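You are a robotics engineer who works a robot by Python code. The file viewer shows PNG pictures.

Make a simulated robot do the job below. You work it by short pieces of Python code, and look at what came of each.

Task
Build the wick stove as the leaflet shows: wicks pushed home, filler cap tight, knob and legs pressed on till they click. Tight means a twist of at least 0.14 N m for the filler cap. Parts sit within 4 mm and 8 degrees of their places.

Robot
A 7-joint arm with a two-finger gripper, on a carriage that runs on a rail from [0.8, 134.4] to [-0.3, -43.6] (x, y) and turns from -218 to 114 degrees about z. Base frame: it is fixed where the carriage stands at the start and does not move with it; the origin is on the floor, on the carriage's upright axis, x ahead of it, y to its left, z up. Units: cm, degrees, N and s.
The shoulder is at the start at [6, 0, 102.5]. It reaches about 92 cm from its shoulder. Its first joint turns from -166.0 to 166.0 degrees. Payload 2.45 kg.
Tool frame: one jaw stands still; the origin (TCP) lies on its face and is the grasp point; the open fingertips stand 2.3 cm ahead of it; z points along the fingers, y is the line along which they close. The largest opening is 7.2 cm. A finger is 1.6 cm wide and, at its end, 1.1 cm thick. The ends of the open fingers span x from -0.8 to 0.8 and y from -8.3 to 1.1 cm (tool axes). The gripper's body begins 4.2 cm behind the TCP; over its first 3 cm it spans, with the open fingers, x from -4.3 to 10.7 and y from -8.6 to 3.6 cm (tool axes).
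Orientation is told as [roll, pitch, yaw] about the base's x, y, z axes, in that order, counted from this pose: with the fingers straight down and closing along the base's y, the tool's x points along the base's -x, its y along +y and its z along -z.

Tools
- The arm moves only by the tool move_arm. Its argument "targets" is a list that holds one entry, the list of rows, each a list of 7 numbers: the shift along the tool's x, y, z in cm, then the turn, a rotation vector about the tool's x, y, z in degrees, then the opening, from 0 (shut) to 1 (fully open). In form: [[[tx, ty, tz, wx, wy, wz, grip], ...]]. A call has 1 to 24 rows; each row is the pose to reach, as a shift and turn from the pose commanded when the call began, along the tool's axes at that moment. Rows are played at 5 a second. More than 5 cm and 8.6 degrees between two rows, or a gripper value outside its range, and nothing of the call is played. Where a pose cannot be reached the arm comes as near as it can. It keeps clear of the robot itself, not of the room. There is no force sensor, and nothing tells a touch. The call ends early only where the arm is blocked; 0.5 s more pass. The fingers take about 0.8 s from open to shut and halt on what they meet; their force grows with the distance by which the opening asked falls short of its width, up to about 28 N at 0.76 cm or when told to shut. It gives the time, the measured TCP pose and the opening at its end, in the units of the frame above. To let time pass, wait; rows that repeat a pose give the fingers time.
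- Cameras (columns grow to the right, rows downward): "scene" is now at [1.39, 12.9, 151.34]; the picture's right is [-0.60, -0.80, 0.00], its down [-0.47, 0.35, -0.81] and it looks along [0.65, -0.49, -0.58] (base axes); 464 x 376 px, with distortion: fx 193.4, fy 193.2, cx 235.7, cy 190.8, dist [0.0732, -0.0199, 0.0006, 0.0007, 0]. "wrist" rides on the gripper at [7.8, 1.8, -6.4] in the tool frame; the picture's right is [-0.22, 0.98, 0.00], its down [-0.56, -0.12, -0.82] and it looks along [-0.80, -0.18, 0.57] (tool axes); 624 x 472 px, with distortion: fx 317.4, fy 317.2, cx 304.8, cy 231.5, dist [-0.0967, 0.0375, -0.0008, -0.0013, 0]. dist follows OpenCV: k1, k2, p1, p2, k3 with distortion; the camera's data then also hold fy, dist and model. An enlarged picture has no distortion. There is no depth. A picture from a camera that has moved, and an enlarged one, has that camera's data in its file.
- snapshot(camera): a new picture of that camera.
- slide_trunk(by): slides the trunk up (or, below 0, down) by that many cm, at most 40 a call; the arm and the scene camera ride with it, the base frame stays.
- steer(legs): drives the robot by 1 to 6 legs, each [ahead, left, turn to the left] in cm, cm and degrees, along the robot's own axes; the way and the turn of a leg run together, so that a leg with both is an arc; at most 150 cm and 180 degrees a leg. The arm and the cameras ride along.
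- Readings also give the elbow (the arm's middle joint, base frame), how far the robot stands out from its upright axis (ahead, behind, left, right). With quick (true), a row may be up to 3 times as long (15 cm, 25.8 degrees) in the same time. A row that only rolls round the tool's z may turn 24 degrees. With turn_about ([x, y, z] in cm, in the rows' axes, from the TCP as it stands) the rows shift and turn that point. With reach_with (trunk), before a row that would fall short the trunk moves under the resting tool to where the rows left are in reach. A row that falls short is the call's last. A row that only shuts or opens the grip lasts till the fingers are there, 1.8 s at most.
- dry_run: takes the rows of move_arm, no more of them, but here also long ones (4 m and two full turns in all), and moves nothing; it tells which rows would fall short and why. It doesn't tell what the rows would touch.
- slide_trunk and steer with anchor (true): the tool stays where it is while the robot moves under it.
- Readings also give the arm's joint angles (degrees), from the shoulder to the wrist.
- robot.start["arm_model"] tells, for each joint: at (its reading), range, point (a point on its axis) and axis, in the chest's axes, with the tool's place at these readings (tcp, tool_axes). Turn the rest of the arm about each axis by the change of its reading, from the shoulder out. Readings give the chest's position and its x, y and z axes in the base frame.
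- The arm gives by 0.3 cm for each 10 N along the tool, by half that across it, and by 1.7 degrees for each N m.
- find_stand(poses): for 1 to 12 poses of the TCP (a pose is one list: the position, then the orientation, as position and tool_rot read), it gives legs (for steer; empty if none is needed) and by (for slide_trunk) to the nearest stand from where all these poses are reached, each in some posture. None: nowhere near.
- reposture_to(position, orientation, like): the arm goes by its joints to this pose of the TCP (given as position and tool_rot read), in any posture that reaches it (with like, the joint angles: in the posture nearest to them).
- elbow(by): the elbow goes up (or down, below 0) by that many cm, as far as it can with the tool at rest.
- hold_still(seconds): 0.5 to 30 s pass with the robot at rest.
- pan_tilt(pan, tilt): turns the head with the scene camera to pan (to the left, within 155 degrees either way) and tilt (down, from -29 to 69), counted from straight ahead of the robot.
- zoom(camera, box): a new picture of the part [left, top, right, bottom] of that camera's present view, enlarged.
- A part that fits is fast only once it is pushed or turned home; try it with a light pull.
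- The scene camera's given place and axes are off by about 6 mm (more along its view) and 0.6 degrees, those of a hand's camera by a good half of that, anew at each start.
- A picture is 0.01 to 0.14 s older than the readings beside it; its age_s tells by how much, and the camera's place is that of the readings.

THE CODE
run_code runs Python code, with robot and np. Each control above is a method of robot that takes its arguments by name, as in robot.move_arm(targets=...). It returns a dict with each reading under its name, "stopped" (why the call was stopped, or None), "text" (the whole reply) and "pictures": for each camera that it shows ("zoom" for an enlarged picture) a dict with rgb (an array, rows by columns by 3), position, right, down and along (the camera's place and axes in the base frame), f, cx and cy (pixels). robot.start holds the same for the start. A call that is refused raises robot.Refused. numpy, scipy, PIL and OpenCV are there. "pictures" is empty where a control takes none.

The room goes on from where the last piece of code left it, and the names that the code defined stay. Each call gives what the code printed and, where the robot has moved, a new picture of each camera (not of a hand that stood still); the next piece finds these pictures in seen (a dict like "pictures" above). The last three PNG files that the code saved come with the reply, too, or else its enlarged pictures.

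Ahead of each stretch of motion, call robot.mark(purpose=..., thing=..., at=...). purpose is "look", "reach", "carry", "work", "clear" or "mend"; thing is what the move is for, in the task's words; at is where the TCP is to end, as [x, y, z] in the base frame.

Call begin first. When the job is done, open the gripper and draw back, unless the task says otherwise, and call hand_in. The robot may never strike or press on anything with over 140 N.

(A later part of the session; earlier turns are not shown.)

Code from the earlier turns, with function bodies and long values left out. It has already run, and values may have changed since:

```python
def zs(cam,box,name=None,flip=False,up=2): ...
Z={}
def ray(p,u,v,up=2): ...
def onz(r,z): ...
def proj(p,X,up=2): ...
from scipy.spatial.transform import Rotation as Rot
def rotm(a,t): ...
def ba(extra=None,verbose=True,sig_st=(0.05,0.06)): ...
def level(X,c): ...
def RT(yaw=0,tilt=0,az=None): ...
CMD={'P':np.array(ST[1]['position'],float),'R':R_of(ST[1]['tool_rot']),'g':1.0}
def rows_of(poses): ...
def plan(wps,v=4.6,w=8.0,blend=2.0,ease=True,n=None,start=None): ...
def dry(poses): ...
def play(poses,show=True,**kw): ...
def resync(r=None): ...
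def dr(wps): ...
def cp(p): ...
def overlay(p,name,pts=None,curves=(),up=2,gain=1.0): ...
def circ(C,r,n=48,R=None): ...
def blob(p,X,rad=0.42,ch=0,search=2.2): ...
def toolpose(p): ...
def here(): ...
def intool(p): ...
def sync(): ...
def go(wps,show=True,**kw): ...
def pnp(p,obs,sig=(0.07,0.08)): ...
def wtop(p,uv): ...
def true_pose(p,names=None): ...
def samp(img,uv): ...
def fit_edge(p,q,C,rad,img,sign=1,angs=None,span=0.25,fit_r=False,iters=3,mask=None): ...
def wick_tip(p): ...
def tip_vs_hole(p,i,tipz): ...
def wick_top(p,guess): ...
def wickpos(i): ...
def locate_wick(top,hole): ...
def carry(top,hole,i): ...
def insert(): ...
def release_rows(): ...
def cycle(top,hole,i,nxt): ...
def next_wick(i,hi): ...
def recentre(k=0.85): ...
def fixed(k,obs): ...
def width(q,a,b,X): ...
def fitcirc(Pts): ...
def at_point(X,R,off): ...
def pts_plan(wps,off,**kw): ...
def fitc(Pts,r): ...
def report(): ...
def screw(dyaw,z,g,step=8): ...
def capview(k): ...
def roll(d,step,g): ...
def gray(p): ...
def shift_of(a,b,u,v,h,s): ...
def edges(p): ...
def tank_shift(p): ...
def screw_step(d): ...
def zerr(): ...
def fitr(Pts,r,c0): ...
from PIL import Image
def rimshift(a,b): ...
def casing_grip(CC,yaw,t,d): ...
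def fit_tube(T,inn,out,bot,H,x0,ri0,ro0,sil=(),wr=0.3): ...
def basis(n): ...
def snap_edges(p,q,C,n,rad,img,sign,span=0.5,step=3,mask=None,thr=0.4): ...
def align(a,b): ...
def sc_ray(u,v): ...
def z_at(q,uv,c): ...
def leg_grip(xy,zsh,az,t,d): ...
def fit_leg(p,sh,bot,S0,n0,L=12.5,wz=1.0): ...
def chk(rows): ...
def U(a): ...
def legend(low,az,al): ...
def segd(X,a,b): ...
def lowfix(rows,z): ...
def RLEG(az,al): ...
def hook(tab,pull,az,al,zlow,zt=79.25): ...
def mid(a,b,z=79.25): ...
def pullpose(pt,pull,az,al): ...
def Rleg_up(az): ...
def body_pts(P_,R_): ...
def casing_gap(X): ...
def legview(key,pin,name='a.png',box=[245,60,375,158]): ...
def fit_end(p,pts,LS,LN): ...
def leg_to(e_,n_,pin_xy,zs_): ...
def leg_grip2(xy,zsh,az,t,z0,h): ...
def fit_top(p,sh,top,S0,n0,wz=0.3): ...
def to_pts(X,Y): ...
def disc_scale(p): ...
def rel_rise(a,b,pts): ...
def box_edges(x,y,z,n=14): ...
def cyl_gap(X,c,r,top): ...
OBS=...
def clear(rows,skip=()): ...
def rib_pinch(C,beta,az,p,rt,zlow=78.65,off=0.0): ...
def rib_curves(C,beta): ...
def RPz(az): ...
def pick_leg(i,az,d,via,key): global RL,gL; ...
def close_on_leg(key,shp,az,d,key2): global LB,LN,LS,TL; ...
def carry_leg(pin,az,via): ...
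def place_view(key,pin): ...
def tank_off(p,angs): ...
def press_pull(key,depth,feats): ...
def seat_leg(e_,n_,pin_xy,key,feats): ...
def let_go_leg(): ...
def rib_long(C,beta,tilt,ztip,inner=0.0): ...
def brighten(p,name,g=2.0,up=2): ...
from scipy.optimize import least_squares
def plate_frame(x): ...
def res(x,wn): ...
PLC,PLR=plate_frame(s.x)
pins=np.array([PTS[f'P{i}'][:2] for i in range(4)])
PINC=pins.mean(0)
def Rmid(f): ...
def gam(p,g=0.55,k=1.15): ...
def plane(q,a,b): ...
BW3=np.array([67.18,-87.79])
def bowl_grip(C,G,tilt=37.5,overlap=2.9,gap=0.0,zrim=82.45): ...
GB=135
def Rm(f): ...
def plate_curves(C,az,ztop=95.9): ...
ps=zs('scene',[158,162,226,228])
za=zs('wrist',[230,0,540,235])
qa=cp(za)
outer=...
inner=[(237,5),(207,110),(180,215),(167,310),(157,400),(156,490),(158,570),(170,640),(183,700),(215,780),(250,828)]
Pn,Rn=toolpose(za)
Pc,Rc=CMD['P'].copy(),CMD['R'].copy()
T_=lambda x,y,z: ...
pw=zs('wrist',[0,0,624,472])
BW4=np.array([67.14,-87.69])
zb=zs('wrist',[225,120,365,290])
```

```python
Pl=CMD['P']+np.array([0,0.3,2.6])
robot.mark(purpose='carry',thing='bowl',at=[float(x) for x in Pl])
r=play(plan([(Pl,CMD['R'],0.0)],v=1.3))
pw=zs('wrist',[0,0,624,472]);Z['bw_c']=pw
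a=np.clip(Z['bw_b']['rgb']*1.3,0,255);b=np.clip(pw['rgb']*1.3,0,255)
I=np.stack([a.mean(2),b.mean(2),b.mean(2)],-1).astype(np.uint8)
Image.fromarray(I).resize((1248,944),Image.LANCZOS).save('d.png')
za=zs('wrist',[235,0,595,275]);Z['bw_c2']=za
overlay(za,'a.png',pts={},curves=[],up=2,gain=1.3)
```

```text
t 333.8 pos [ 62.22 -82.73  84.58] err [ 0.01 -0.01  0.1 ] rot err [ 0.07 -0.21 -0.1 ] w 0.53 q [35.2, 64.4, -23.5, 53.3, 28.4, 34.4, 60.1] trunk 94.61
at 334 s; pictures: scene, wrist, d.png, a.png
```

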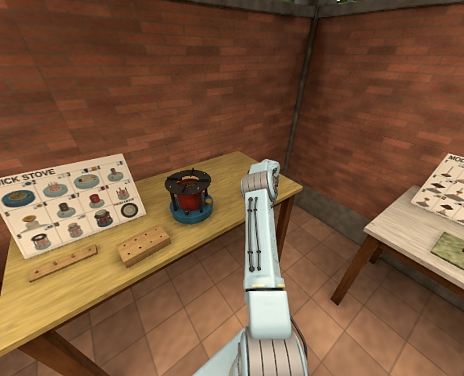

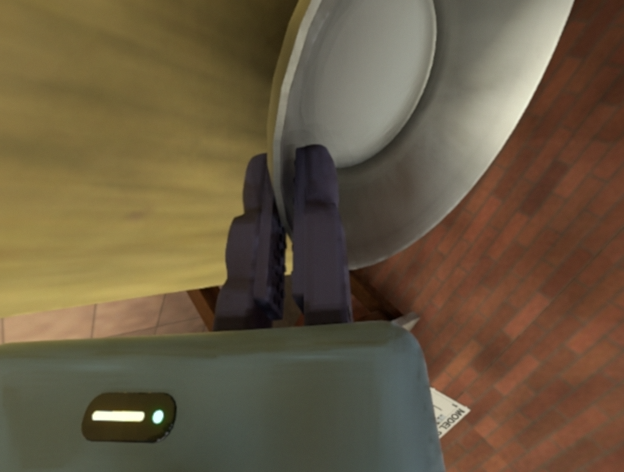

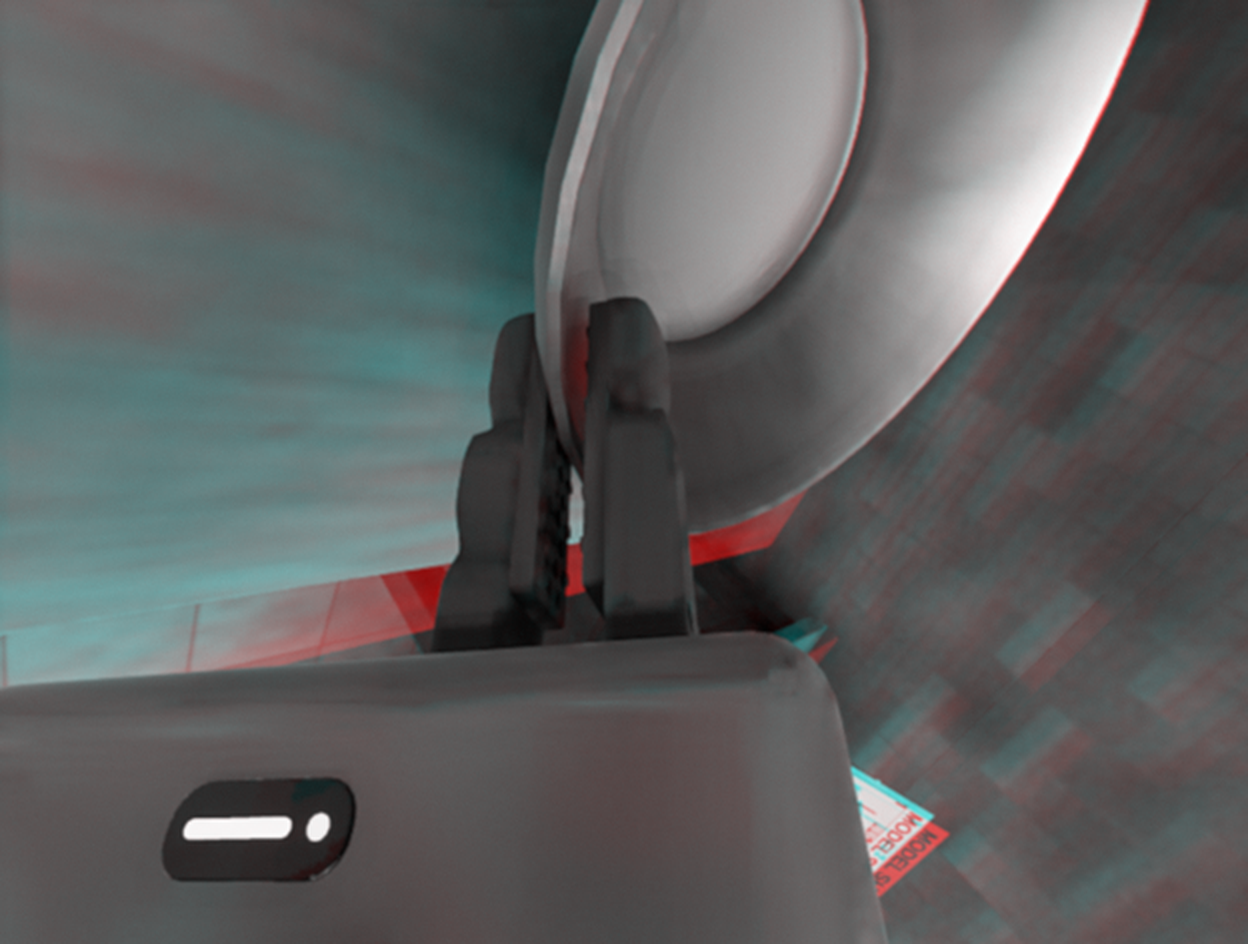

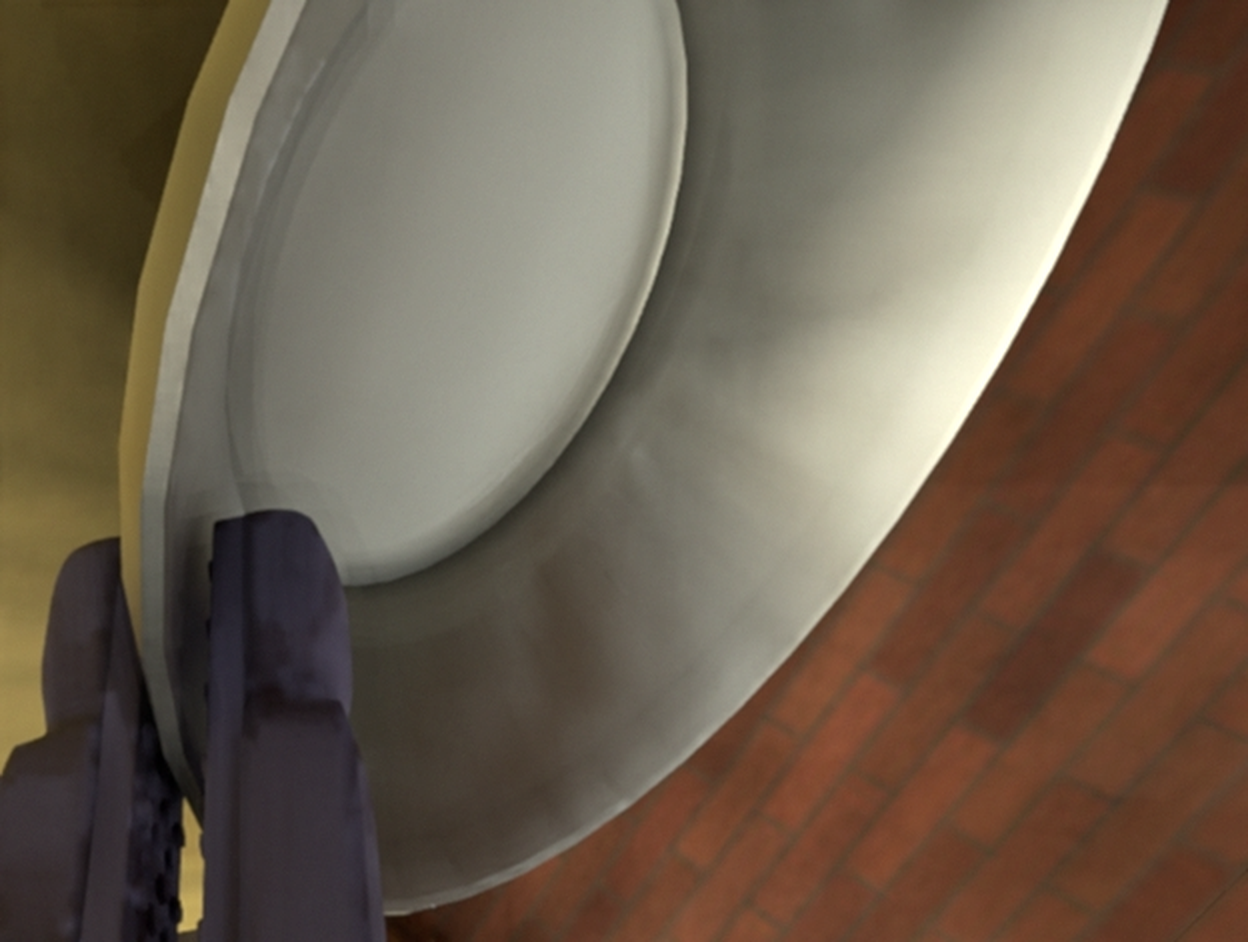

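```python
fl0=[(700,10),(708,90),(702,170),(686,250),(655,340),(610,420),(560,485),(500,540),(440,572),(380,583),(320,572),(280,540),(245,460),(226,370),(228,280),(245,170)]
fl1=[(680,10),(687,100),(683,170),(665,255),(632,340),(590,415),(540,482),(480,538),(420,572),(360,585),(240,490),(226,410),(235,310)]
out1=[(270,0),(229,103),(203,195),(166,320),(148,450),(141,510),(142,640),(163,753),(185,795),(390,915),(440,906),(500,884),(560,853),(630,807),(700,748),(770,680),(840,597),(900,518),(960,428),(1020,330),(1080,218),(1130,103),(1168,0)]
def circ_res(q,pts,C,R,r):
    """pixel-ish distance between rays and a circle (cm across the ray)"""
    t=np.linspace(0,2*np.pi,1440,endpoint=False);X=C+r*(np.outer(np.cos(t),R[:,0])+np.outer(np.sin(t),R[:,1]));uv=proj(q,X,2);o=[]
    for p_ in pts:
        d=uv-np.array(p_);j=np.argmin((d**2).sum(1));tg=uv[(j+1)%1440]-uv[j-1];tg/=np.linalg.norm(tg);o.append(d[j,0]*tg[1]-d[j,1]*tg[0])
    return np.array(o)
qa0=cp(Z['bw_a2'])
f0=lambda x:np.r_[circ_res(qa0,outer,x[:3],np.eye(3),x[3]),circ_res(qa0,fl0,x[:3]-[0,0,x[4]],np.eye(3),x[5]),30*(x[2]-82.45)]
s0=least_squares(f0,[67.14,-87.69,82.45,7.4,3.9,4.2],diff_step=1e-4);print('on table',s0.x.round(3),'rms px',np.sqrt(np.mean(s0.fun**2)).round(2))
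rr,dz,rf=s0.x[3:]
qt=intool(za);Pb2,Rb2=toolpose(Z['bw_b'])
def bframe(x): return x[:3],Rb2.T@Rot.from_rotvec([x[3]-1,x[4]-1,0]).as_matrix()
def f1(x):
    C,R=bframe(x);return np.r_[circ_res(qt,out1,C,R,rr),circ_res(qt,fl1,C-dz*R[:,2],R,rf)]
s1=least_squares(f1,np.r_[Rb2.T@(s0.x[:3]-Pb2),1,1],diff_step=1e-4);BC,BR=bframe(s1.x)
print('in hand',BC,'tilt',np.degrees(s1.x[3:]-1),'rms px',np.sqrt(np.mean(s1.fun**2)).round(2),'axis in tool',BR[:,2].round(3),'tilt vs tool',np.degrees(np.arccos(-BR[2,2])))
BF=BC-4.4*BR[:,2];print('foot centre in tool',BF,' at grasp in base',Pb2+Rb2@BF)
```

```text
on table [ 67.03 -87.68  82.45   7.34   3.76   4.01] rms px 3.94
in hand [-0.08  5.59  3.66] tilt [-1.33 -0.54] rms px 3.1 axis in tool [ 0.01  0.59 -0.81] tilt vs tool 36.29797186491152
foot centre in tool [-0.13  2.98  7.2 ]  at grasp in base [ 67.12 -87.71  78.12]
at 334 s; pictures: none, as the robot has not moved
```

```python
f0=lambda x:np.r_[circ_res(qa0,outer,x[:3],np.eye(3),x[3]),circ_res(qa0,fl0[:12],x[:3]-[0,0,x[4]],np.eye(3),x[5]),30*(x[2]-82.45)]
s0=least_squares(f0,[67.14,-87.69,82.45,7.4,3.9,4.2],diff_step=1e-4);print('on table',s0.x.round(3),'rms px',np.sqrt(np.mean(s0.fun**2)).round(2),s0.fun.round(0))
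def f0b(x):
    R=Rot.from_rotvec([x[3]-1,x[4]-1,0]).as_matrix();return circ_res(qa0,outer,x[:3],R,7.36)
s0b=least_squares(f0b,[67.14,-87.69,82.45,1,1],diff_step=1e-4);print('rim only, free tilt',s0b.x[:3],np.degrees(s0b.x[3:]-1),np.sqrt(np.mean(s0b.fun**2)).round(2))
for rr_ in (7.3,7.36,7.42):
    f1=lambda x:circ_res(qt,out1,*bframe(x),rr_)
    s1=least_squares(f1,np.r_[Rb2.T@(s0.x[:3]-Pb2),1,1],diff_step=1e-4);C_,R_=bframe(s1.x)
    print(rr_,'in hand',C_,'tilt',np.degrees(s1.x[3:]-1),'rms',np.sqrt(np.mean(s1.fun**2)).round(2),'foot',C_-4.4*R_[:,2],'inner rim pt',C_+(rr_-0.19)*(R_@U(GB)))
rr,dz,rf=s0.x[3:]
def f1(x):
    C,R=bframe(x);return np.r_[circ_res(qt,out1,C,R,rr),circ_res(qt,fl1[:10],C-dz*R[:,2],R,rf)]
s1=least_squares(f1,np.r_[Rb2.T@(s0.x[:3]-Pb2),1,1],diff_step=1e-4);BC,BR=bframe(s1.x)
print('in hand',BC,'tilt',np.degrees(s1.x[3:]-1),'rms px',np.sqrt(np.mean(s1.fun**2)).round(2),'axis in tool',BR[:,2].round(3),'tilt vs tool',np.degrees(np.arccos(-BR[2,2])))
BF=BC-4.4*BR[:,2];print('foot centre in tool',BF,' at grasp in base',Pb2+Rb2@BF,'inner rim pt',BC+(rr-0.19)*(BR@U(GB)))
```

```text
on table [ 67.09 -87.68  82.45   7.37   3.98   4.21] rms px 1.99 [ 3. -3.  1. -1.  2. -0.  2.  1.  1. -1.  0. -2. -1. -4. -2. -3. -3. -2.  1.  2.  1.  2.  2.  3.  3.  2. -1. -5. -2. -1.  0.  2.  1.  0.  2.  2.  2.  3. -3. -0.]
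rim only, free tilt [ 67.05 -87.76  82.38] [-0.51 -0.28] 1.31
7.3 in hand [-0.09  5.57  3.65] tilt [-1.77 -0.64] rms 1.22 foot [-0.16  2.99  7.21] inner rim pt [-0.1  -0.19 -0.52]
7.36 in hand [-0.15  5.6   3.73] tilt [-1.77 -0.64] rms 1.22 foot [-0.23  3.02  7.29] inner rim pt [-0.16 -0.21 -0.48]
7.42 in hand [-0.22  5.63  3.81] tilt [-1.77 -0.64] rms 1.22 foot [-0.29  3.05  7.37] inner rim pt [-0.23 -0.23 -0.43]
in hand [-0.12  5.61  3.71] tilt [-1.49 -0.59] rms px 1.44 axis in tool [ 0.01  0.59 -0.81] tilt vs tool 36.151610041396744
foot centre in tool [-0.18  3.01  7.26]  at grasp in base [ 67.13 -87.78  78.09] inner rim pt [-0.12 -0.19 -0.53]
at 334 s; pictures: none, as the robot has not moved
```

```python
OBS.pop('bowl',None)
nB=BR[:,2]
Rlev=align(CMD['R']@nB,np.array([0,0,1.]))@CMD['R'];print('levelling',np.degrees(Rot.from_matrix(Rlev@CMD['R'].T).as_rotvec()))
Rz_=lambda a:rotm([0,0,1],np.radians(a))
Rbw=Rz_(33)@Rlev
wps=[((67.2,-83.5,89.5),Rz_(5)@Rlev,0.0),((68.6,-66.0,100.6),Rz_(19)@Rlev,0.0),((71.5,-45.0,100.4),Rbw,0.0),((PINC[0]-0.12,PINC[1]+0.0,97.85),Rbw,0.0)]
rows=pts_plan(wps,BF,v=3.8,w=5.0,blend=2.0)
chk(rows);clear(rows)
for P_,R_,g in rows:
    c=P_+R_@BF;tm=P_+R_@np.array([0,-1.7,2.3]);print(c.round(2),'dist to stove axis',np.linalg.norm(c[:2]-PINC).round(1),'low tip',tm[2].round(1))
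print(len(rows),dry(rows)['text'])
```

```text
levelling [1.51 0.41 0.  ]
max step 3.71 2.52
wrist dist [68.6, 68.3, 67.9, 67.3, 66.0, 64.8, 63.7, 62.9, 62.1, 61.0, 59.7, 58.7, 57.7, 57.0, 56.2, 55.4, 55.0]
{'plate-box': 5.8, 'table-box': 6.1, 'plate-link': 7.0, 'P2-box': 7.1, 'P2-link': 8.2, 'P1-box': 11.1, 'casing-box': 11.5}
[ 66.94 -87.13  81.68] dist to stove axis 45.7 low tip 82.8
[ 67.01 -86.08  83.94] dist to stove axis 44.7 low tip 85.1
[ 67.13 -84.51  87.32] dist to stove axis 43.1 low tip 88.5
[ 67.29 -82.33  90.18] dist to stove axis 40.9 low tip 91.4
[ 67.54 -79.22  92.21] dist to stove axis 37.8 low tip 93.4
[ 67.79 -76.08  94.21] dist to stove axis 34.7 low tip 95.4
[ 68.05 -72.93  96.21] dist to stove axis 31.5 low tip 97.4
[ 68.3  -69.78  98.2 ] dist to stove axis 28.3 low tip 99.4
[ 68.57 -66.59 100.06] dist to stove axis 25.2 low tip 101.3
[ 69.01 -63.04 100.57] dist to stove axis 21.6 low tip 101.8
[ 69.52 -59.34 100.54] dist to stove axis 17.8 low tip 101.8
[ 70.03 -55.64 100.5 ] dist to stove axis 14.1 low tip 101.7
[ 70.54 -51.94 100.47] dist to stove axis 10.4 low tip 101.7
[ 71.05 -48.23 100.43] dist to stove axis 6.6 low tip 101.7
[ 71.55 -44.7   99.91] dist to stove axis 3.1 low tip 101.1
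[ 71.86 -42.67  98.6 ] dist to stove axis 1.0 low tip 99.8
[ 72.02 -41.69  97.85] dist to stove axis 0.1 low tip 99.1
every row is in reach
17 every row is in reach
at 334 s; pictures: scene, wrist
```

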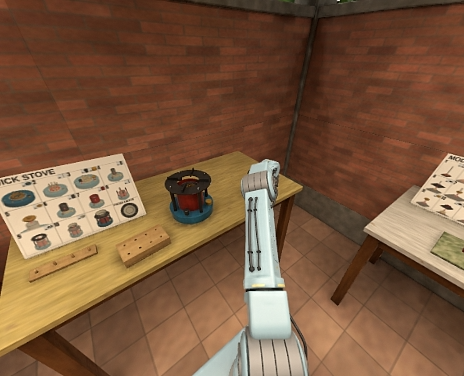

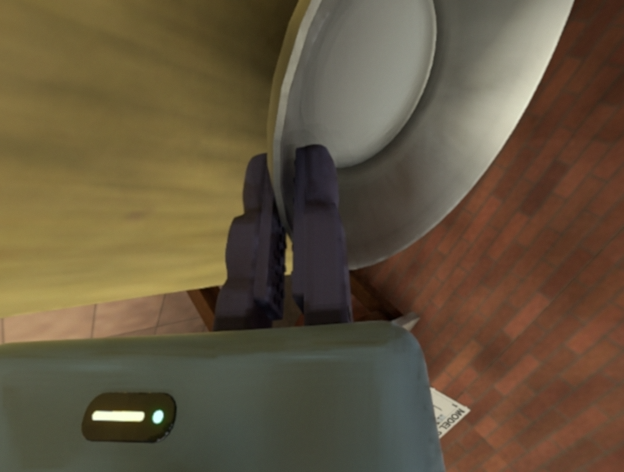

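```python
robot.mark(purpose='carry',thing='bowl',at=[float(x) for x in rows[-1][0]+np.array([0,0,-1.1])])
r=play(rows)
pw=zs('wrist',[0,0,624,472]);Z['bw_d']=pw
Pn,Rn=toolpose(pw);print('foot',Pn+Rn@BF,'axis',(Rn@nB).round(4))
overlay(gam(pw,0.7,1.15),'w.png',pts={f'p{i}':np.r_[pins[i],96.75] for i in range(4)},curves=plate_curves(PINC,48.6)+[circ(Pn+Rn@BC,7.37,60,Rn@BR)],up=2)
```

```text
t 337.5 pos [ 65.42 -40.14 101.94] err [-0.05  0.04  0.  ] rot err [-0.08 -0.04 -0.19] w 0.53 q [-1.6, 26.1, -20.4, 95.3, 18.0, 29.6, 60.7] trunk 94.61
foot [ 72.03 -41.51  97.68] axis [0. 0. 1.]
at 337 s; pictures: scene, wrist, w.png
```

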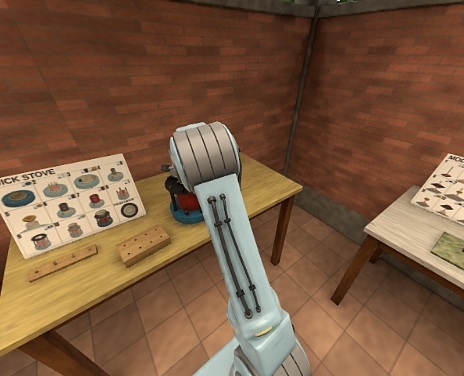

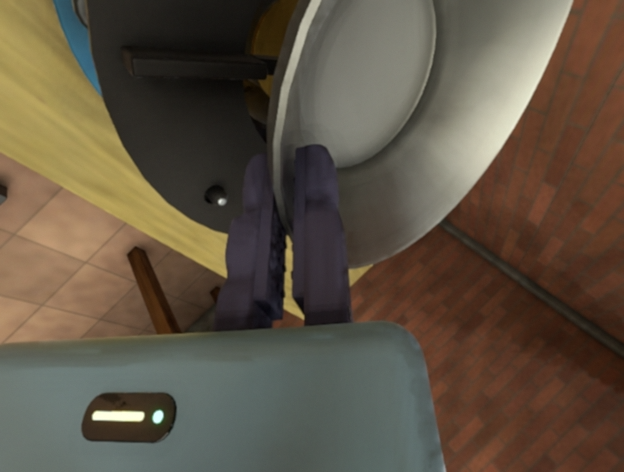

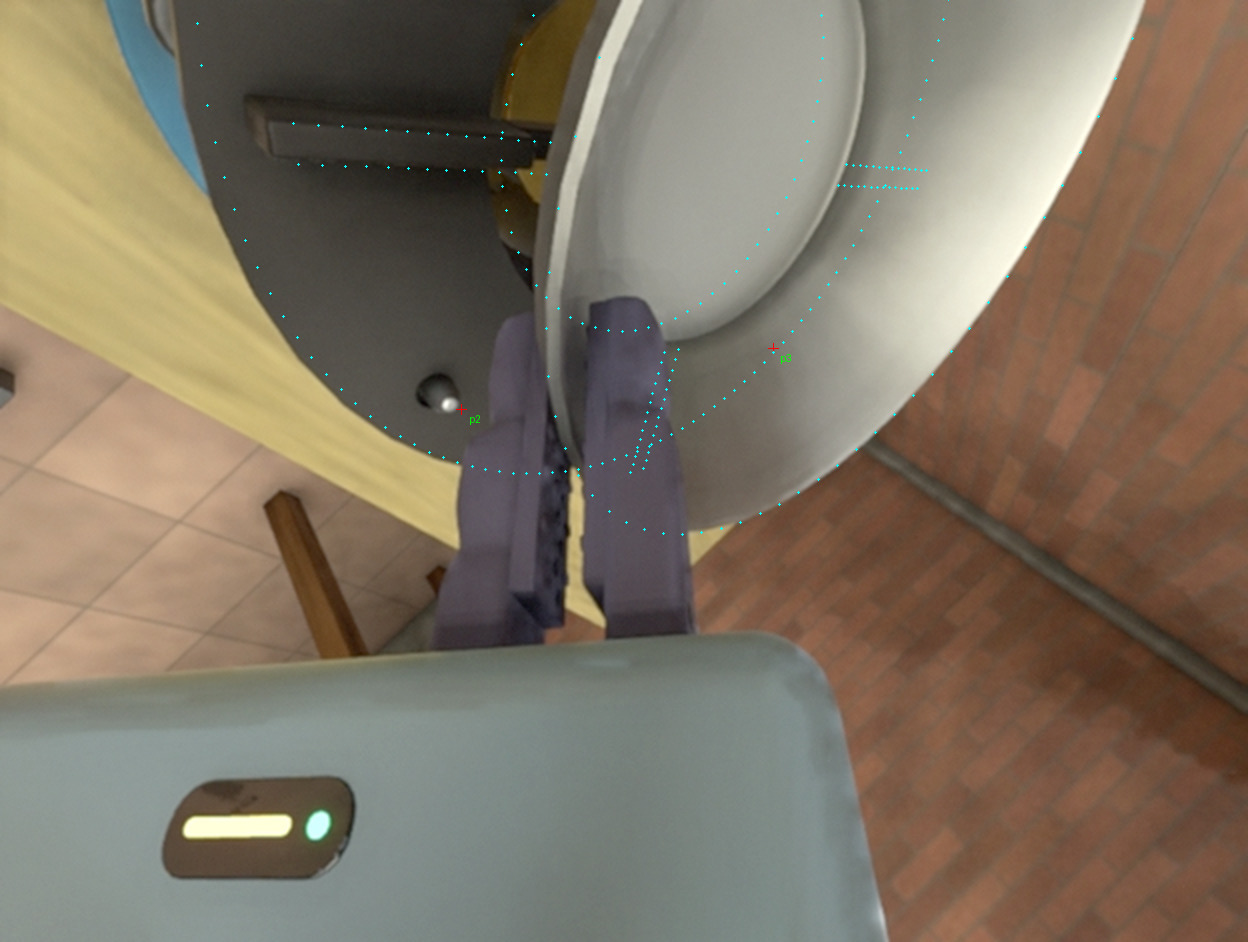

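```python
z1=zs('wrist',[80,0,300,166]);z2=zs('wrist',[110,120,270,241]);Z['bw_d_z']=[z1,z2]
overlay(gam(z1,0.55,1.3),'a.png',pts={},curves=[],up=2);overlay(gam(z2,0.55,1.3),'b.png',pts={},curves=[],up=2)
print(z1['position'],z2['position'],pw['position'])
```

```text
[ 64.89 -31.92 108.08] [ 64.89 -31.92 108.08] [ 64.89 -31.92 108.08]
at 337 s; pictures: a.png, b.png
```

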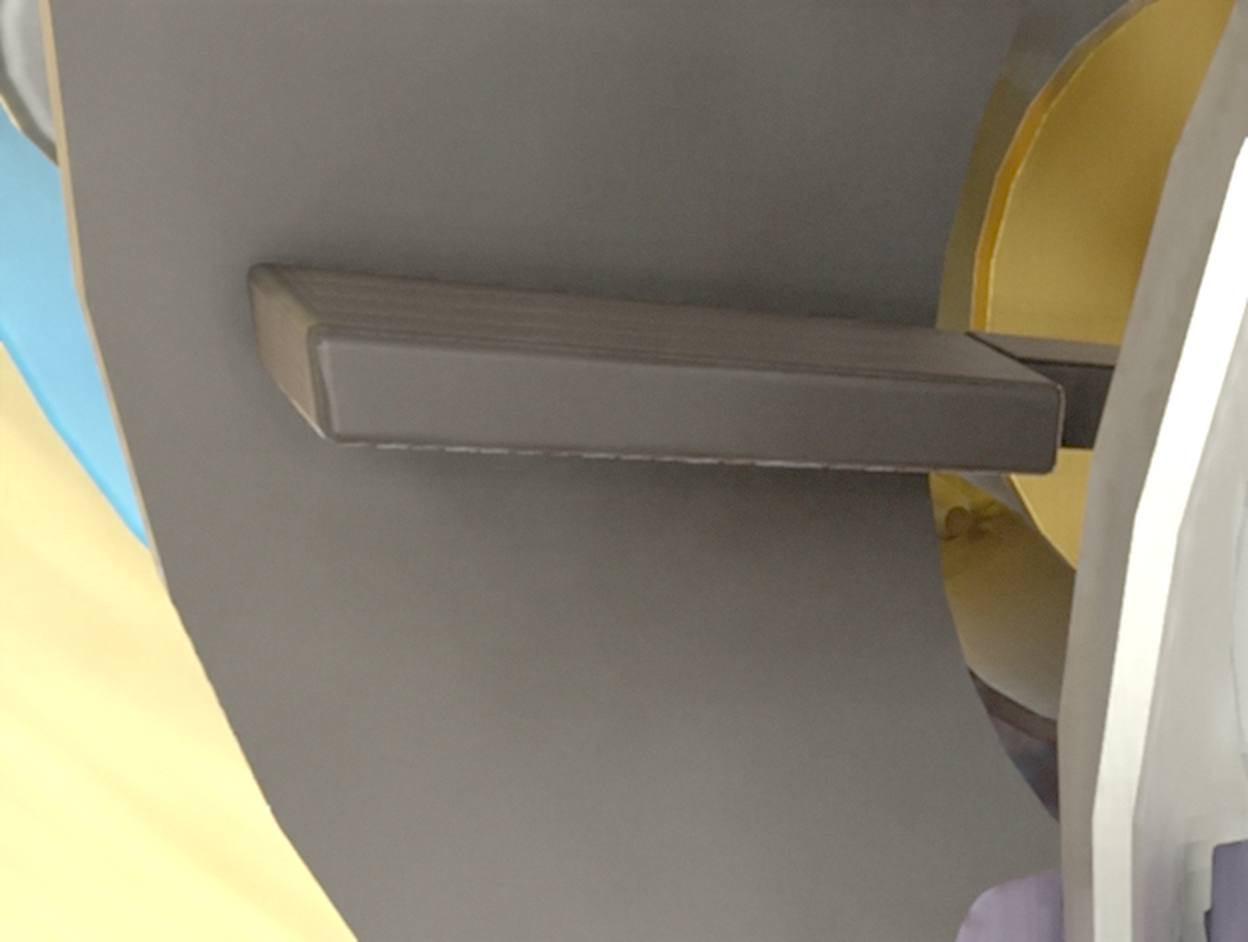

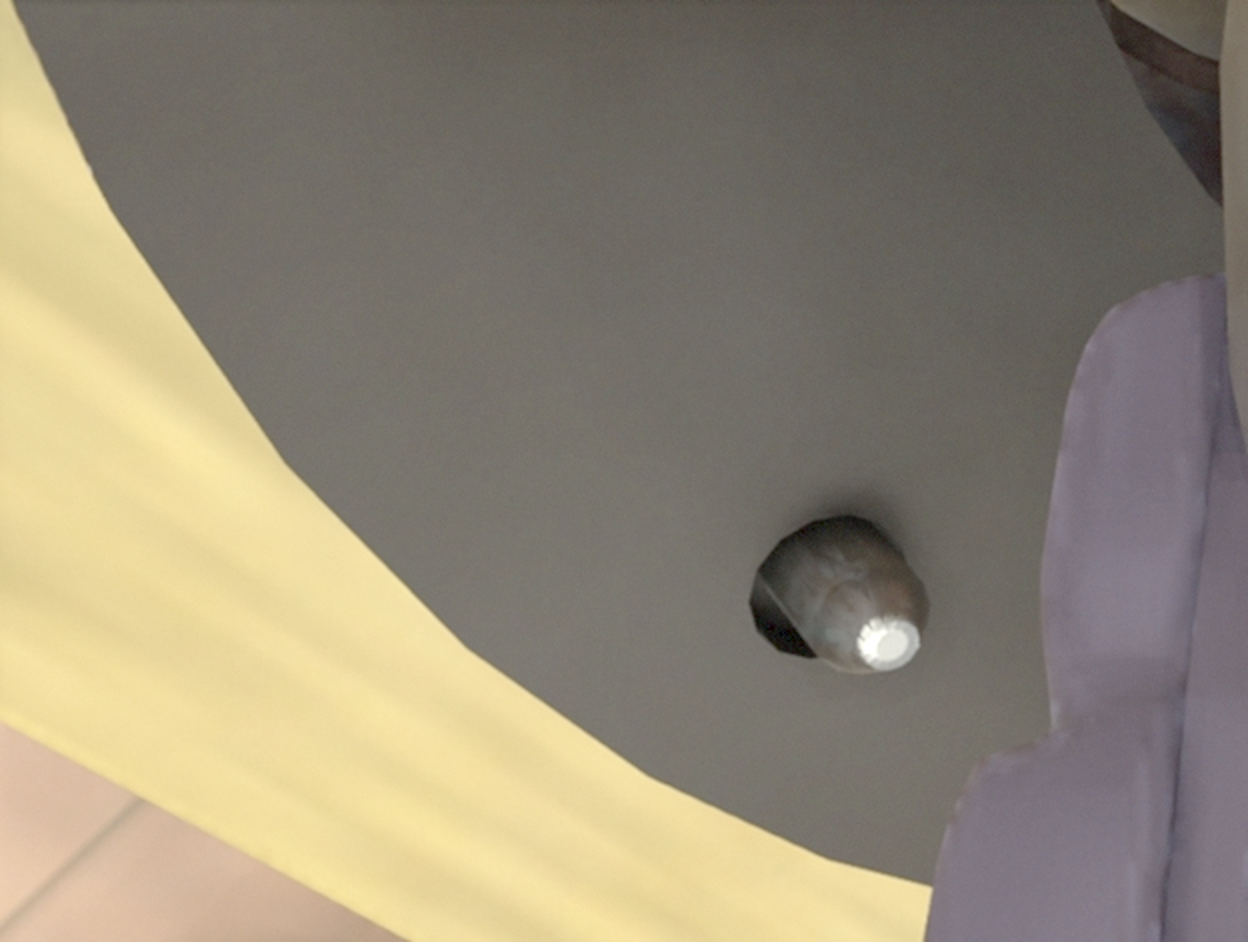

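```python
q1,q2=cp(z1),cp(z2)
# plate dimensions from the picture taken while it was held
qh=intool(Z['pl_c'])
def onplate(u,v,h=0):
    O,d=ray(qh,u,v);t=((PLC+h*PLR[:,2]-O)@PLR[:,2])/(d@PLR[:,2]);return PLR.T@(O+t*d-PLC)
print('outer',[round(float(np.linalg.norm(onplate(*uv)[:2])),2) for uv in [(147,30),(171,152),(210,258),(400,478),(520,547),(740,579),(900,563),(1100,484)]])
print('inner',[round(float(np.linalg.norm(onplate(*uv)[:2])),2) for uv in [(620,35),(545,130),(505,240),(720,474),(860,462),(990,385),(1097,150)]])
def fpl(x):
    C=x[:3];o=[]
    for q,pts,r_,w in ((q1,[(87,300),(166,580),(275,820)],x[4],1),(q2,[(110,208),(287,463),(468,648),(648,775),(828,858)],x[4],1),(q1,[(1020,20),(975,140),(945,260),(930,480),(942,575),(968,670),(1005,750),(1055,820)],x[5],0.7)):
        o+=[w*(np.linalg.norm(onz(ray(q,*uv),C[2])[:2]-C[:2])-r_) for uv in pts]
    Hc=C+8.5*U(x[3]+45)
    o+=[0.7*(np.linalg.norm(onz(ray(q2,*uv),C[2])[:2]-Hc[:2])-0.535) for uv in [(756,575),(778,545),(808,523),(845,516),(875,524),(750,600),(755,628),(778,650),(812,658)]]
    for uv,r_,s_ in (((316,328),9.3,-1),((328,442),9.3,1),((1064,384),4.8,-1),((1055,474),4.8,1)):
        X=onz(ray(q1,*uv),C[2]+1.6)-C;o+=[0.5*(X@U(x[3])-r_),X@U(x[3]+90)-0.29*s_]
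    o+=[2*(x[4]-10.2),0.5*(x[5]-5.0),0.1*(x[3]-138.6)]
    return np.array(o)
s=least_squares(fpl,[72.14,-41.69,95.9,138.6,10.2,5.0]);print(s.x.round(3),'rms',np.sqrt(np.mean(s.fun**2)).round(3));print(s.fun.round(2))
print('pin top',onz(ray(q2,890,643),s.x[2]+0.85),'->centre',onz(ray(q2,890,643),s.x[2]+0.85)-8.5*U(183.5))
foot=Pn+Rn@BF;print('foot',foot,'plate centre minus foot',s.x[:3]-foot)
```

```text
outer [10.2, 10.21, 10.22, 9.98, 10.21, 10.09, 10.49, 10.37]
inner [5.01, 4.95, 4.99, 5.01, 5.35, 5.23, 4.98]
[ 71.94 -41.48  95.83 138.56  10.19   5.  ] rms 0.012
[-0.01 -0.01 -0.   -0.   -0.01  0.    0.   -0.   -0.01 -0.01 -0.01  0.    0.    0.    0.    0.01 -0.01 -0.01 -0.01 -0.01 -0.02 -0.    0.    0.   -0.    0.02  0.01  0.03
 -0.02  0.02 -0.01  0.02 -0.02 -0.02 -0.   -0.  ]
pin top [ 63.54 -41.95  96.67] ->centre [ 72.03 -41.43  96.67]
foot [ 72.03 -41.51  97.68] plate centre minus foot [-0.08  0.03 -1.85]
at 337 s; pictures: none, as the robot has not moved
```

```python
Pd=CMD['P']+np.array([-0.08,0.02,-1.02])
r=play(plan([(Pd,CMD['R'],0.0)],v=0.5))
pw=zs('wrist',[0,0,624,472]);Z['bw_e']=pw
Pn,Rn=toolpose(pw);print('foot',Pn+Rn@BF,'axis',(Rn@nB).round(4))
a=np.clip(Z['bw_d']['rgb']*1.3,0,255);b=np.clip(pw['rgb']*1.3,0,255)
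I=np.stack([a.mean(2),b.mean(2),b.mean(2)],-1).astype(np.uint8)
Image.fromarray(I).resize((1248,944),Image.LANCZOS).save('d.png')
z1=zs('wrist',[80,0,300,166]);z2=zs('wrist',[110,130,270,251]);Z['bw_e_z']=[z1,z2]
overlay(gam(z1,0.55,1.3),'a.png',pts={},curves=[],up=2);overlay(gam(z2,0.55,1.3),'b.png',pts={},curves=[],up=2)
```

```text
t 338.6 pos [ 65.45 -40.15 101.09] err [0.06 0.01 0.17] rot err [-0.06  0.06 -0.19] w 0.53 q [-1.1, 26.6, -19.6, 96.2, 19.1, 28.0, 60.3] trunk 94.61
foot [ 72.01 -41.5   96.85] axis [0. 0. 1.]
at 339 s; pictures: scene, wrist, d.png, a.png, b.png
```

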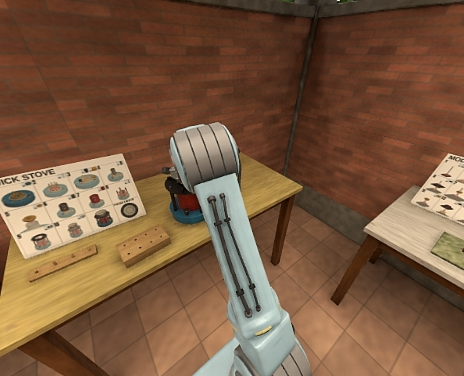

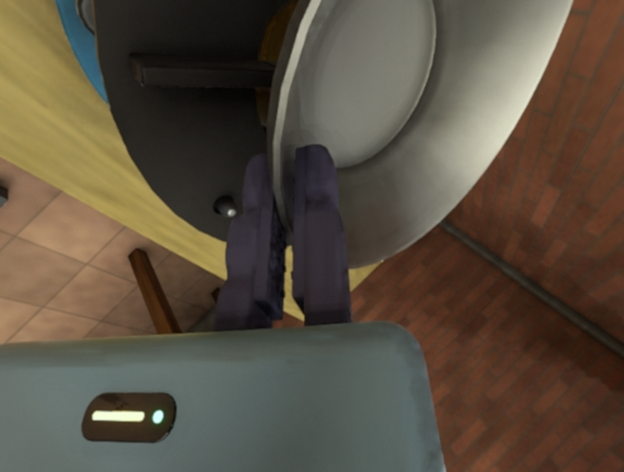

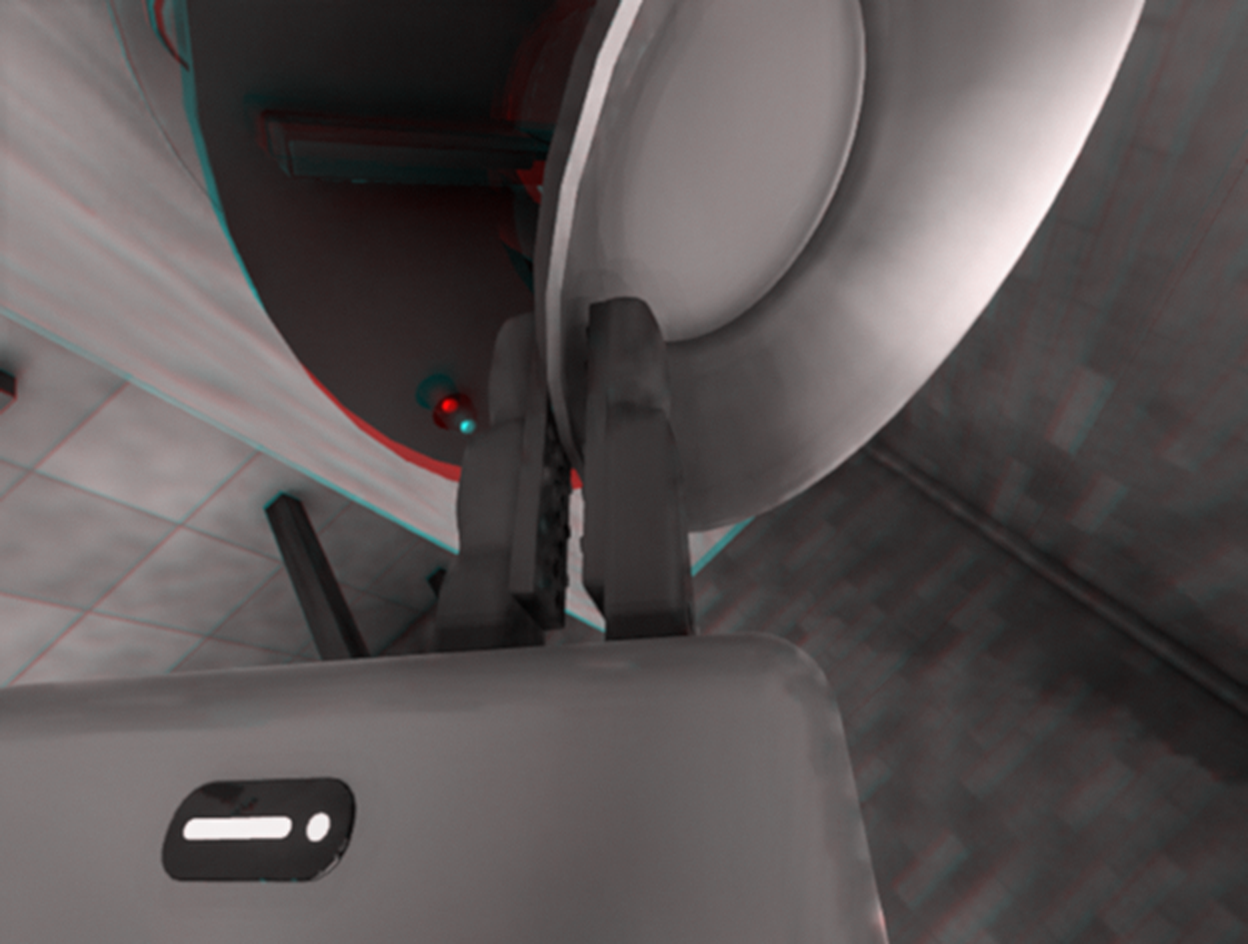

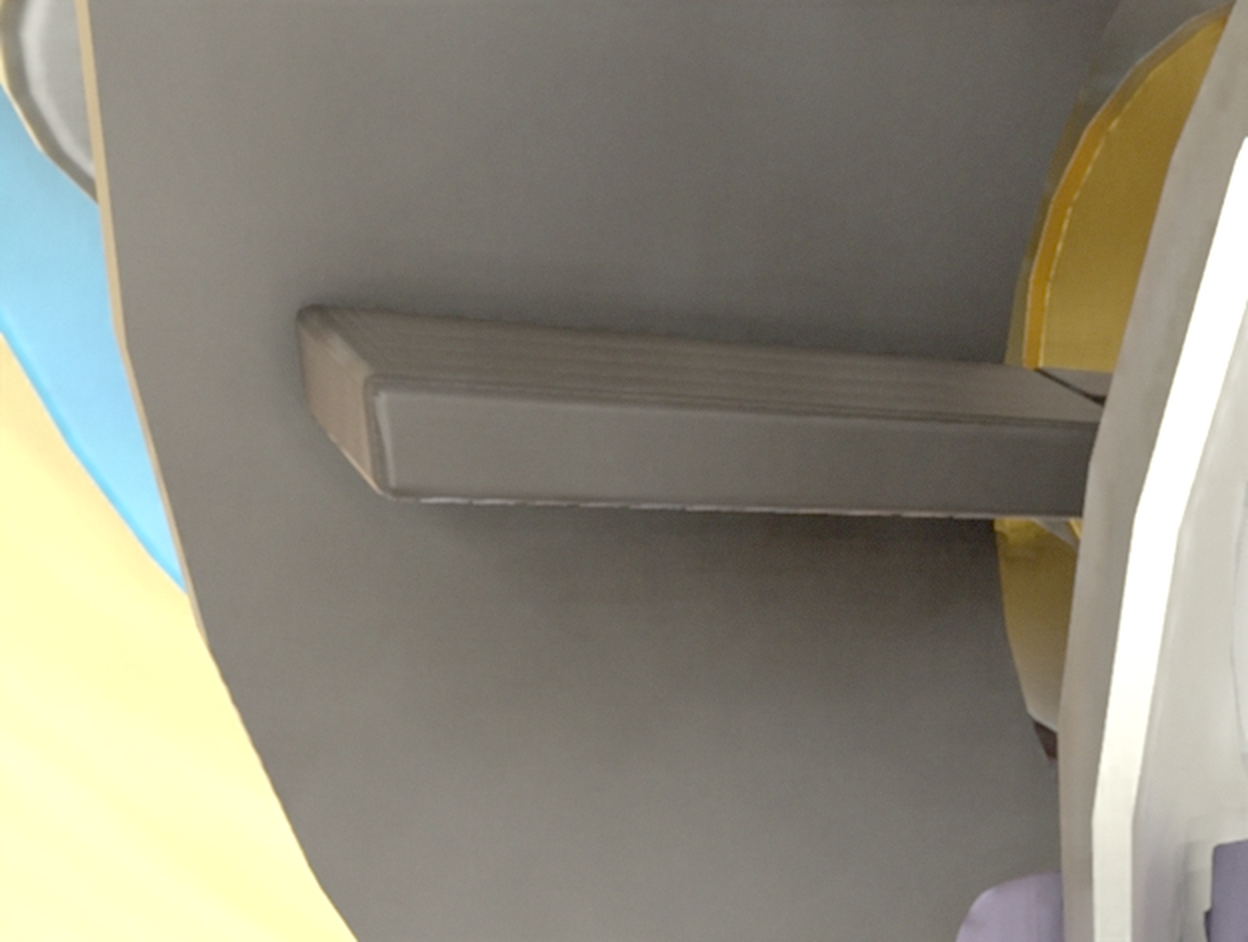

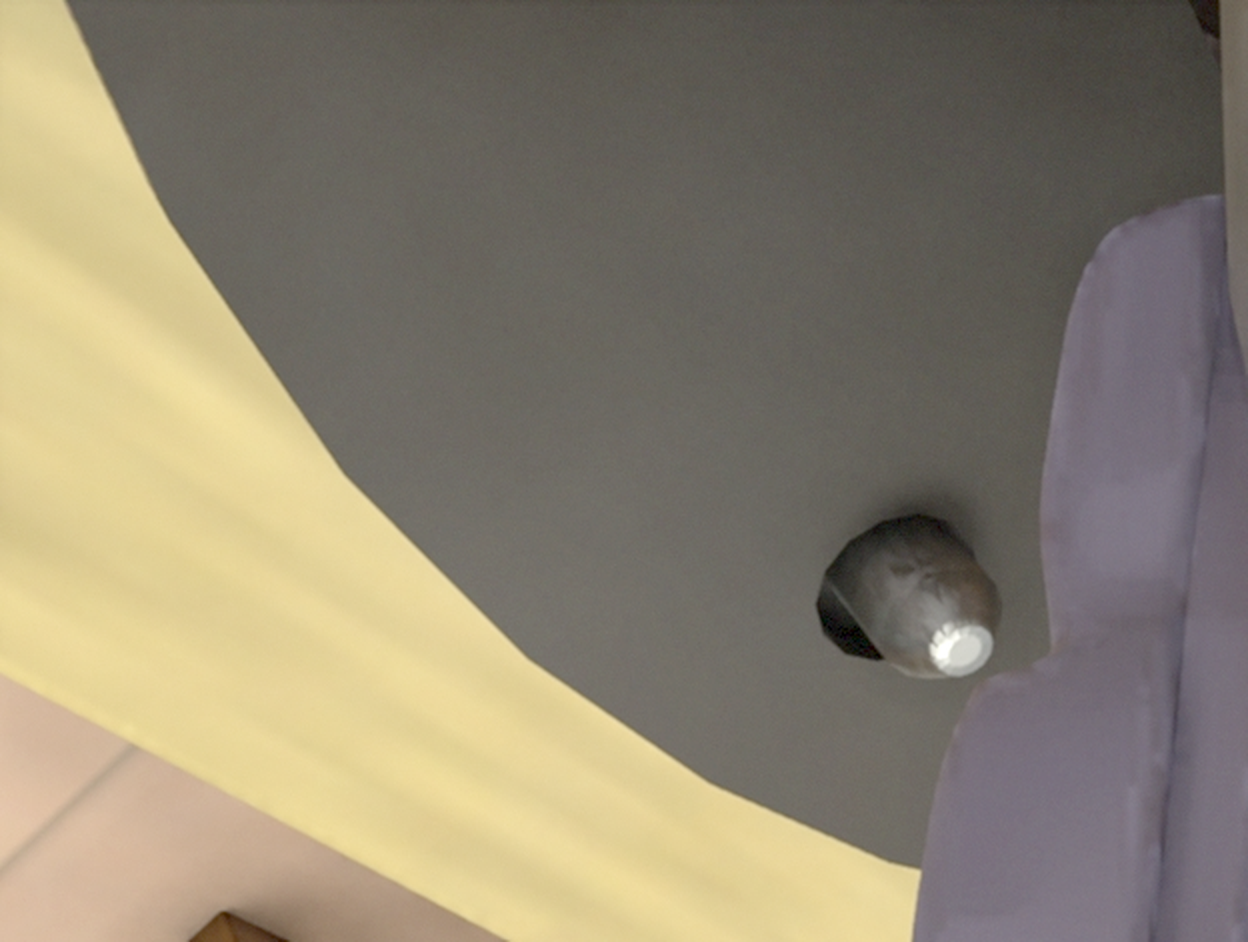

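```python
q1,q2=cp(z1),cp(z2)
def fpl(x):
    C=x[:3];o=[]
    for q,pts,r_,w in ((q1,[(128,352),(210,646),(324,890)],x[4],1),(q2,[(168,218),(346,476),(528,658),(708,782),(888,861)],x[4],1),(q1,[(1075,100),(1035,225),(1007,350),(996,530),(1006,625),(1030,720)],x[5],0.7)):
        o+=[w*(np.linalg.norm(onz(ray(q,*uv),C[2])[:2]-C[:2])-r_) for uv in pts]
    Hc=C+8.5*U(x[3]+45)
    o+=[0.7*(np.linalg.norm(onz(ray(q2,*uv),C[2])[:2]-Hc[:2])-0.535) for uv in [(826,573),(849,542),(881,521),(917,514),(946,522),(817,604),(823,633),(846,654),(880,660)]]
    for uv,r_,s_ in (((369,378),9.3,-1),((383,497),9.3,1)):
        X=onz(ray(q1,*uv),C[2]+1.6)-C;o+=[0.5*(X@U(x[3])-r_),X@U(x[3]+90)-0.29*s_]
    o+=[2*(x[4]-10.19),0.5*(x[5]-5.0),0.3*(x[3]-138.56)]
    return np.array(o)
s=least_squares(fpl,[72.14,-41.69,95.9,138.6,10.2,5.0]);print(s.x.round(3),'rms',np.sqrt(np.mean(s.fun**2)).round(3))
foot=Pn+Rn@BF;print('foot',foot,'plate centre minus foot',s.x[:3]-foot)
# tab height from the held picture
for uv in [(1000,277),(996,303),(1090,262)]: print(uv,[onplate(*uv,h).round(2) for h in (0.7,0.85)])
print(onplate(984,252,0),onplate(984,252,0.05))
```

```text
[ 71.96 -41.51  95.94 138.53  10.18   4.99] rms 0.012
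foot [ 72.01 -41.5   96.85] plate centre minus foot [-0.05 -0.   -0.9 ]
(1000, 277) [array([ 0.17, -3.46,  0.7 ]), array([ 0.28, -3.38,  0.85])]
(996, 303) [array([-0.35, -3.52,  0.7 ]), array([-0.23, -3.44,  0.85])]
(1090, 262) [array([ 0.16, -4.77,  0.7 ]), array([ 0.27, -4.67,  0.85])]
[ 0.22 -3.46  0.  ] [ 0.25 -3.44  0.05]
at 339 s; pictures: none, as the robot has not moved
```

```python
Pc,Rc=CMD['P'].copy(),CMD['R'].copy()
T_=lambda x,y,z:Pc+Rc@np.array([x,y,z])
robot.mark(purpose='clear',thing='bowl',at=[float(x) for x in T_(0,0.5,-4.6)])
r=play([(Pc,Rc,0.2),(T_(0,0.3,-0.4),Rc,0.2),(T_(0,0.45,-1.8),Rc,0.27),(T_(0,0.5,-3.6),Rc,0.4),(T_(0,0.5,-4.6),Rc,0.5)])
pw=zs('wrist',[0,0,624,472]);Z['bw_f']=pw
PLc=np.array([71.96,-41.51])
overlay(gam(pw,0.7,1.15),'w.png',pts={},curves=plate_curves(PLc,48.55,95.92)+[circ(np.r_[PLc,95.92+0.85+4.4],7.37,90)],up=2)
za=zs('wrist',[100,0,480,240]);Z['bw_f2']=za
overlay(gam(za,0.65,1.2),'a.png',pts={},curves=[],up=2)
```

```text
t 340.3 pos [ 63.18 -39.62 104.99] err [0.06 0.11 0.06] rot err [-0.18 -0.02 -0.19] w 3.63 q [-4.2, 21.5, -23.0, 97.3, 14.6, 32.4, 62.0] trunk 94.61
at 340 s; pictures: scene, wrist, w.png, a.png
```

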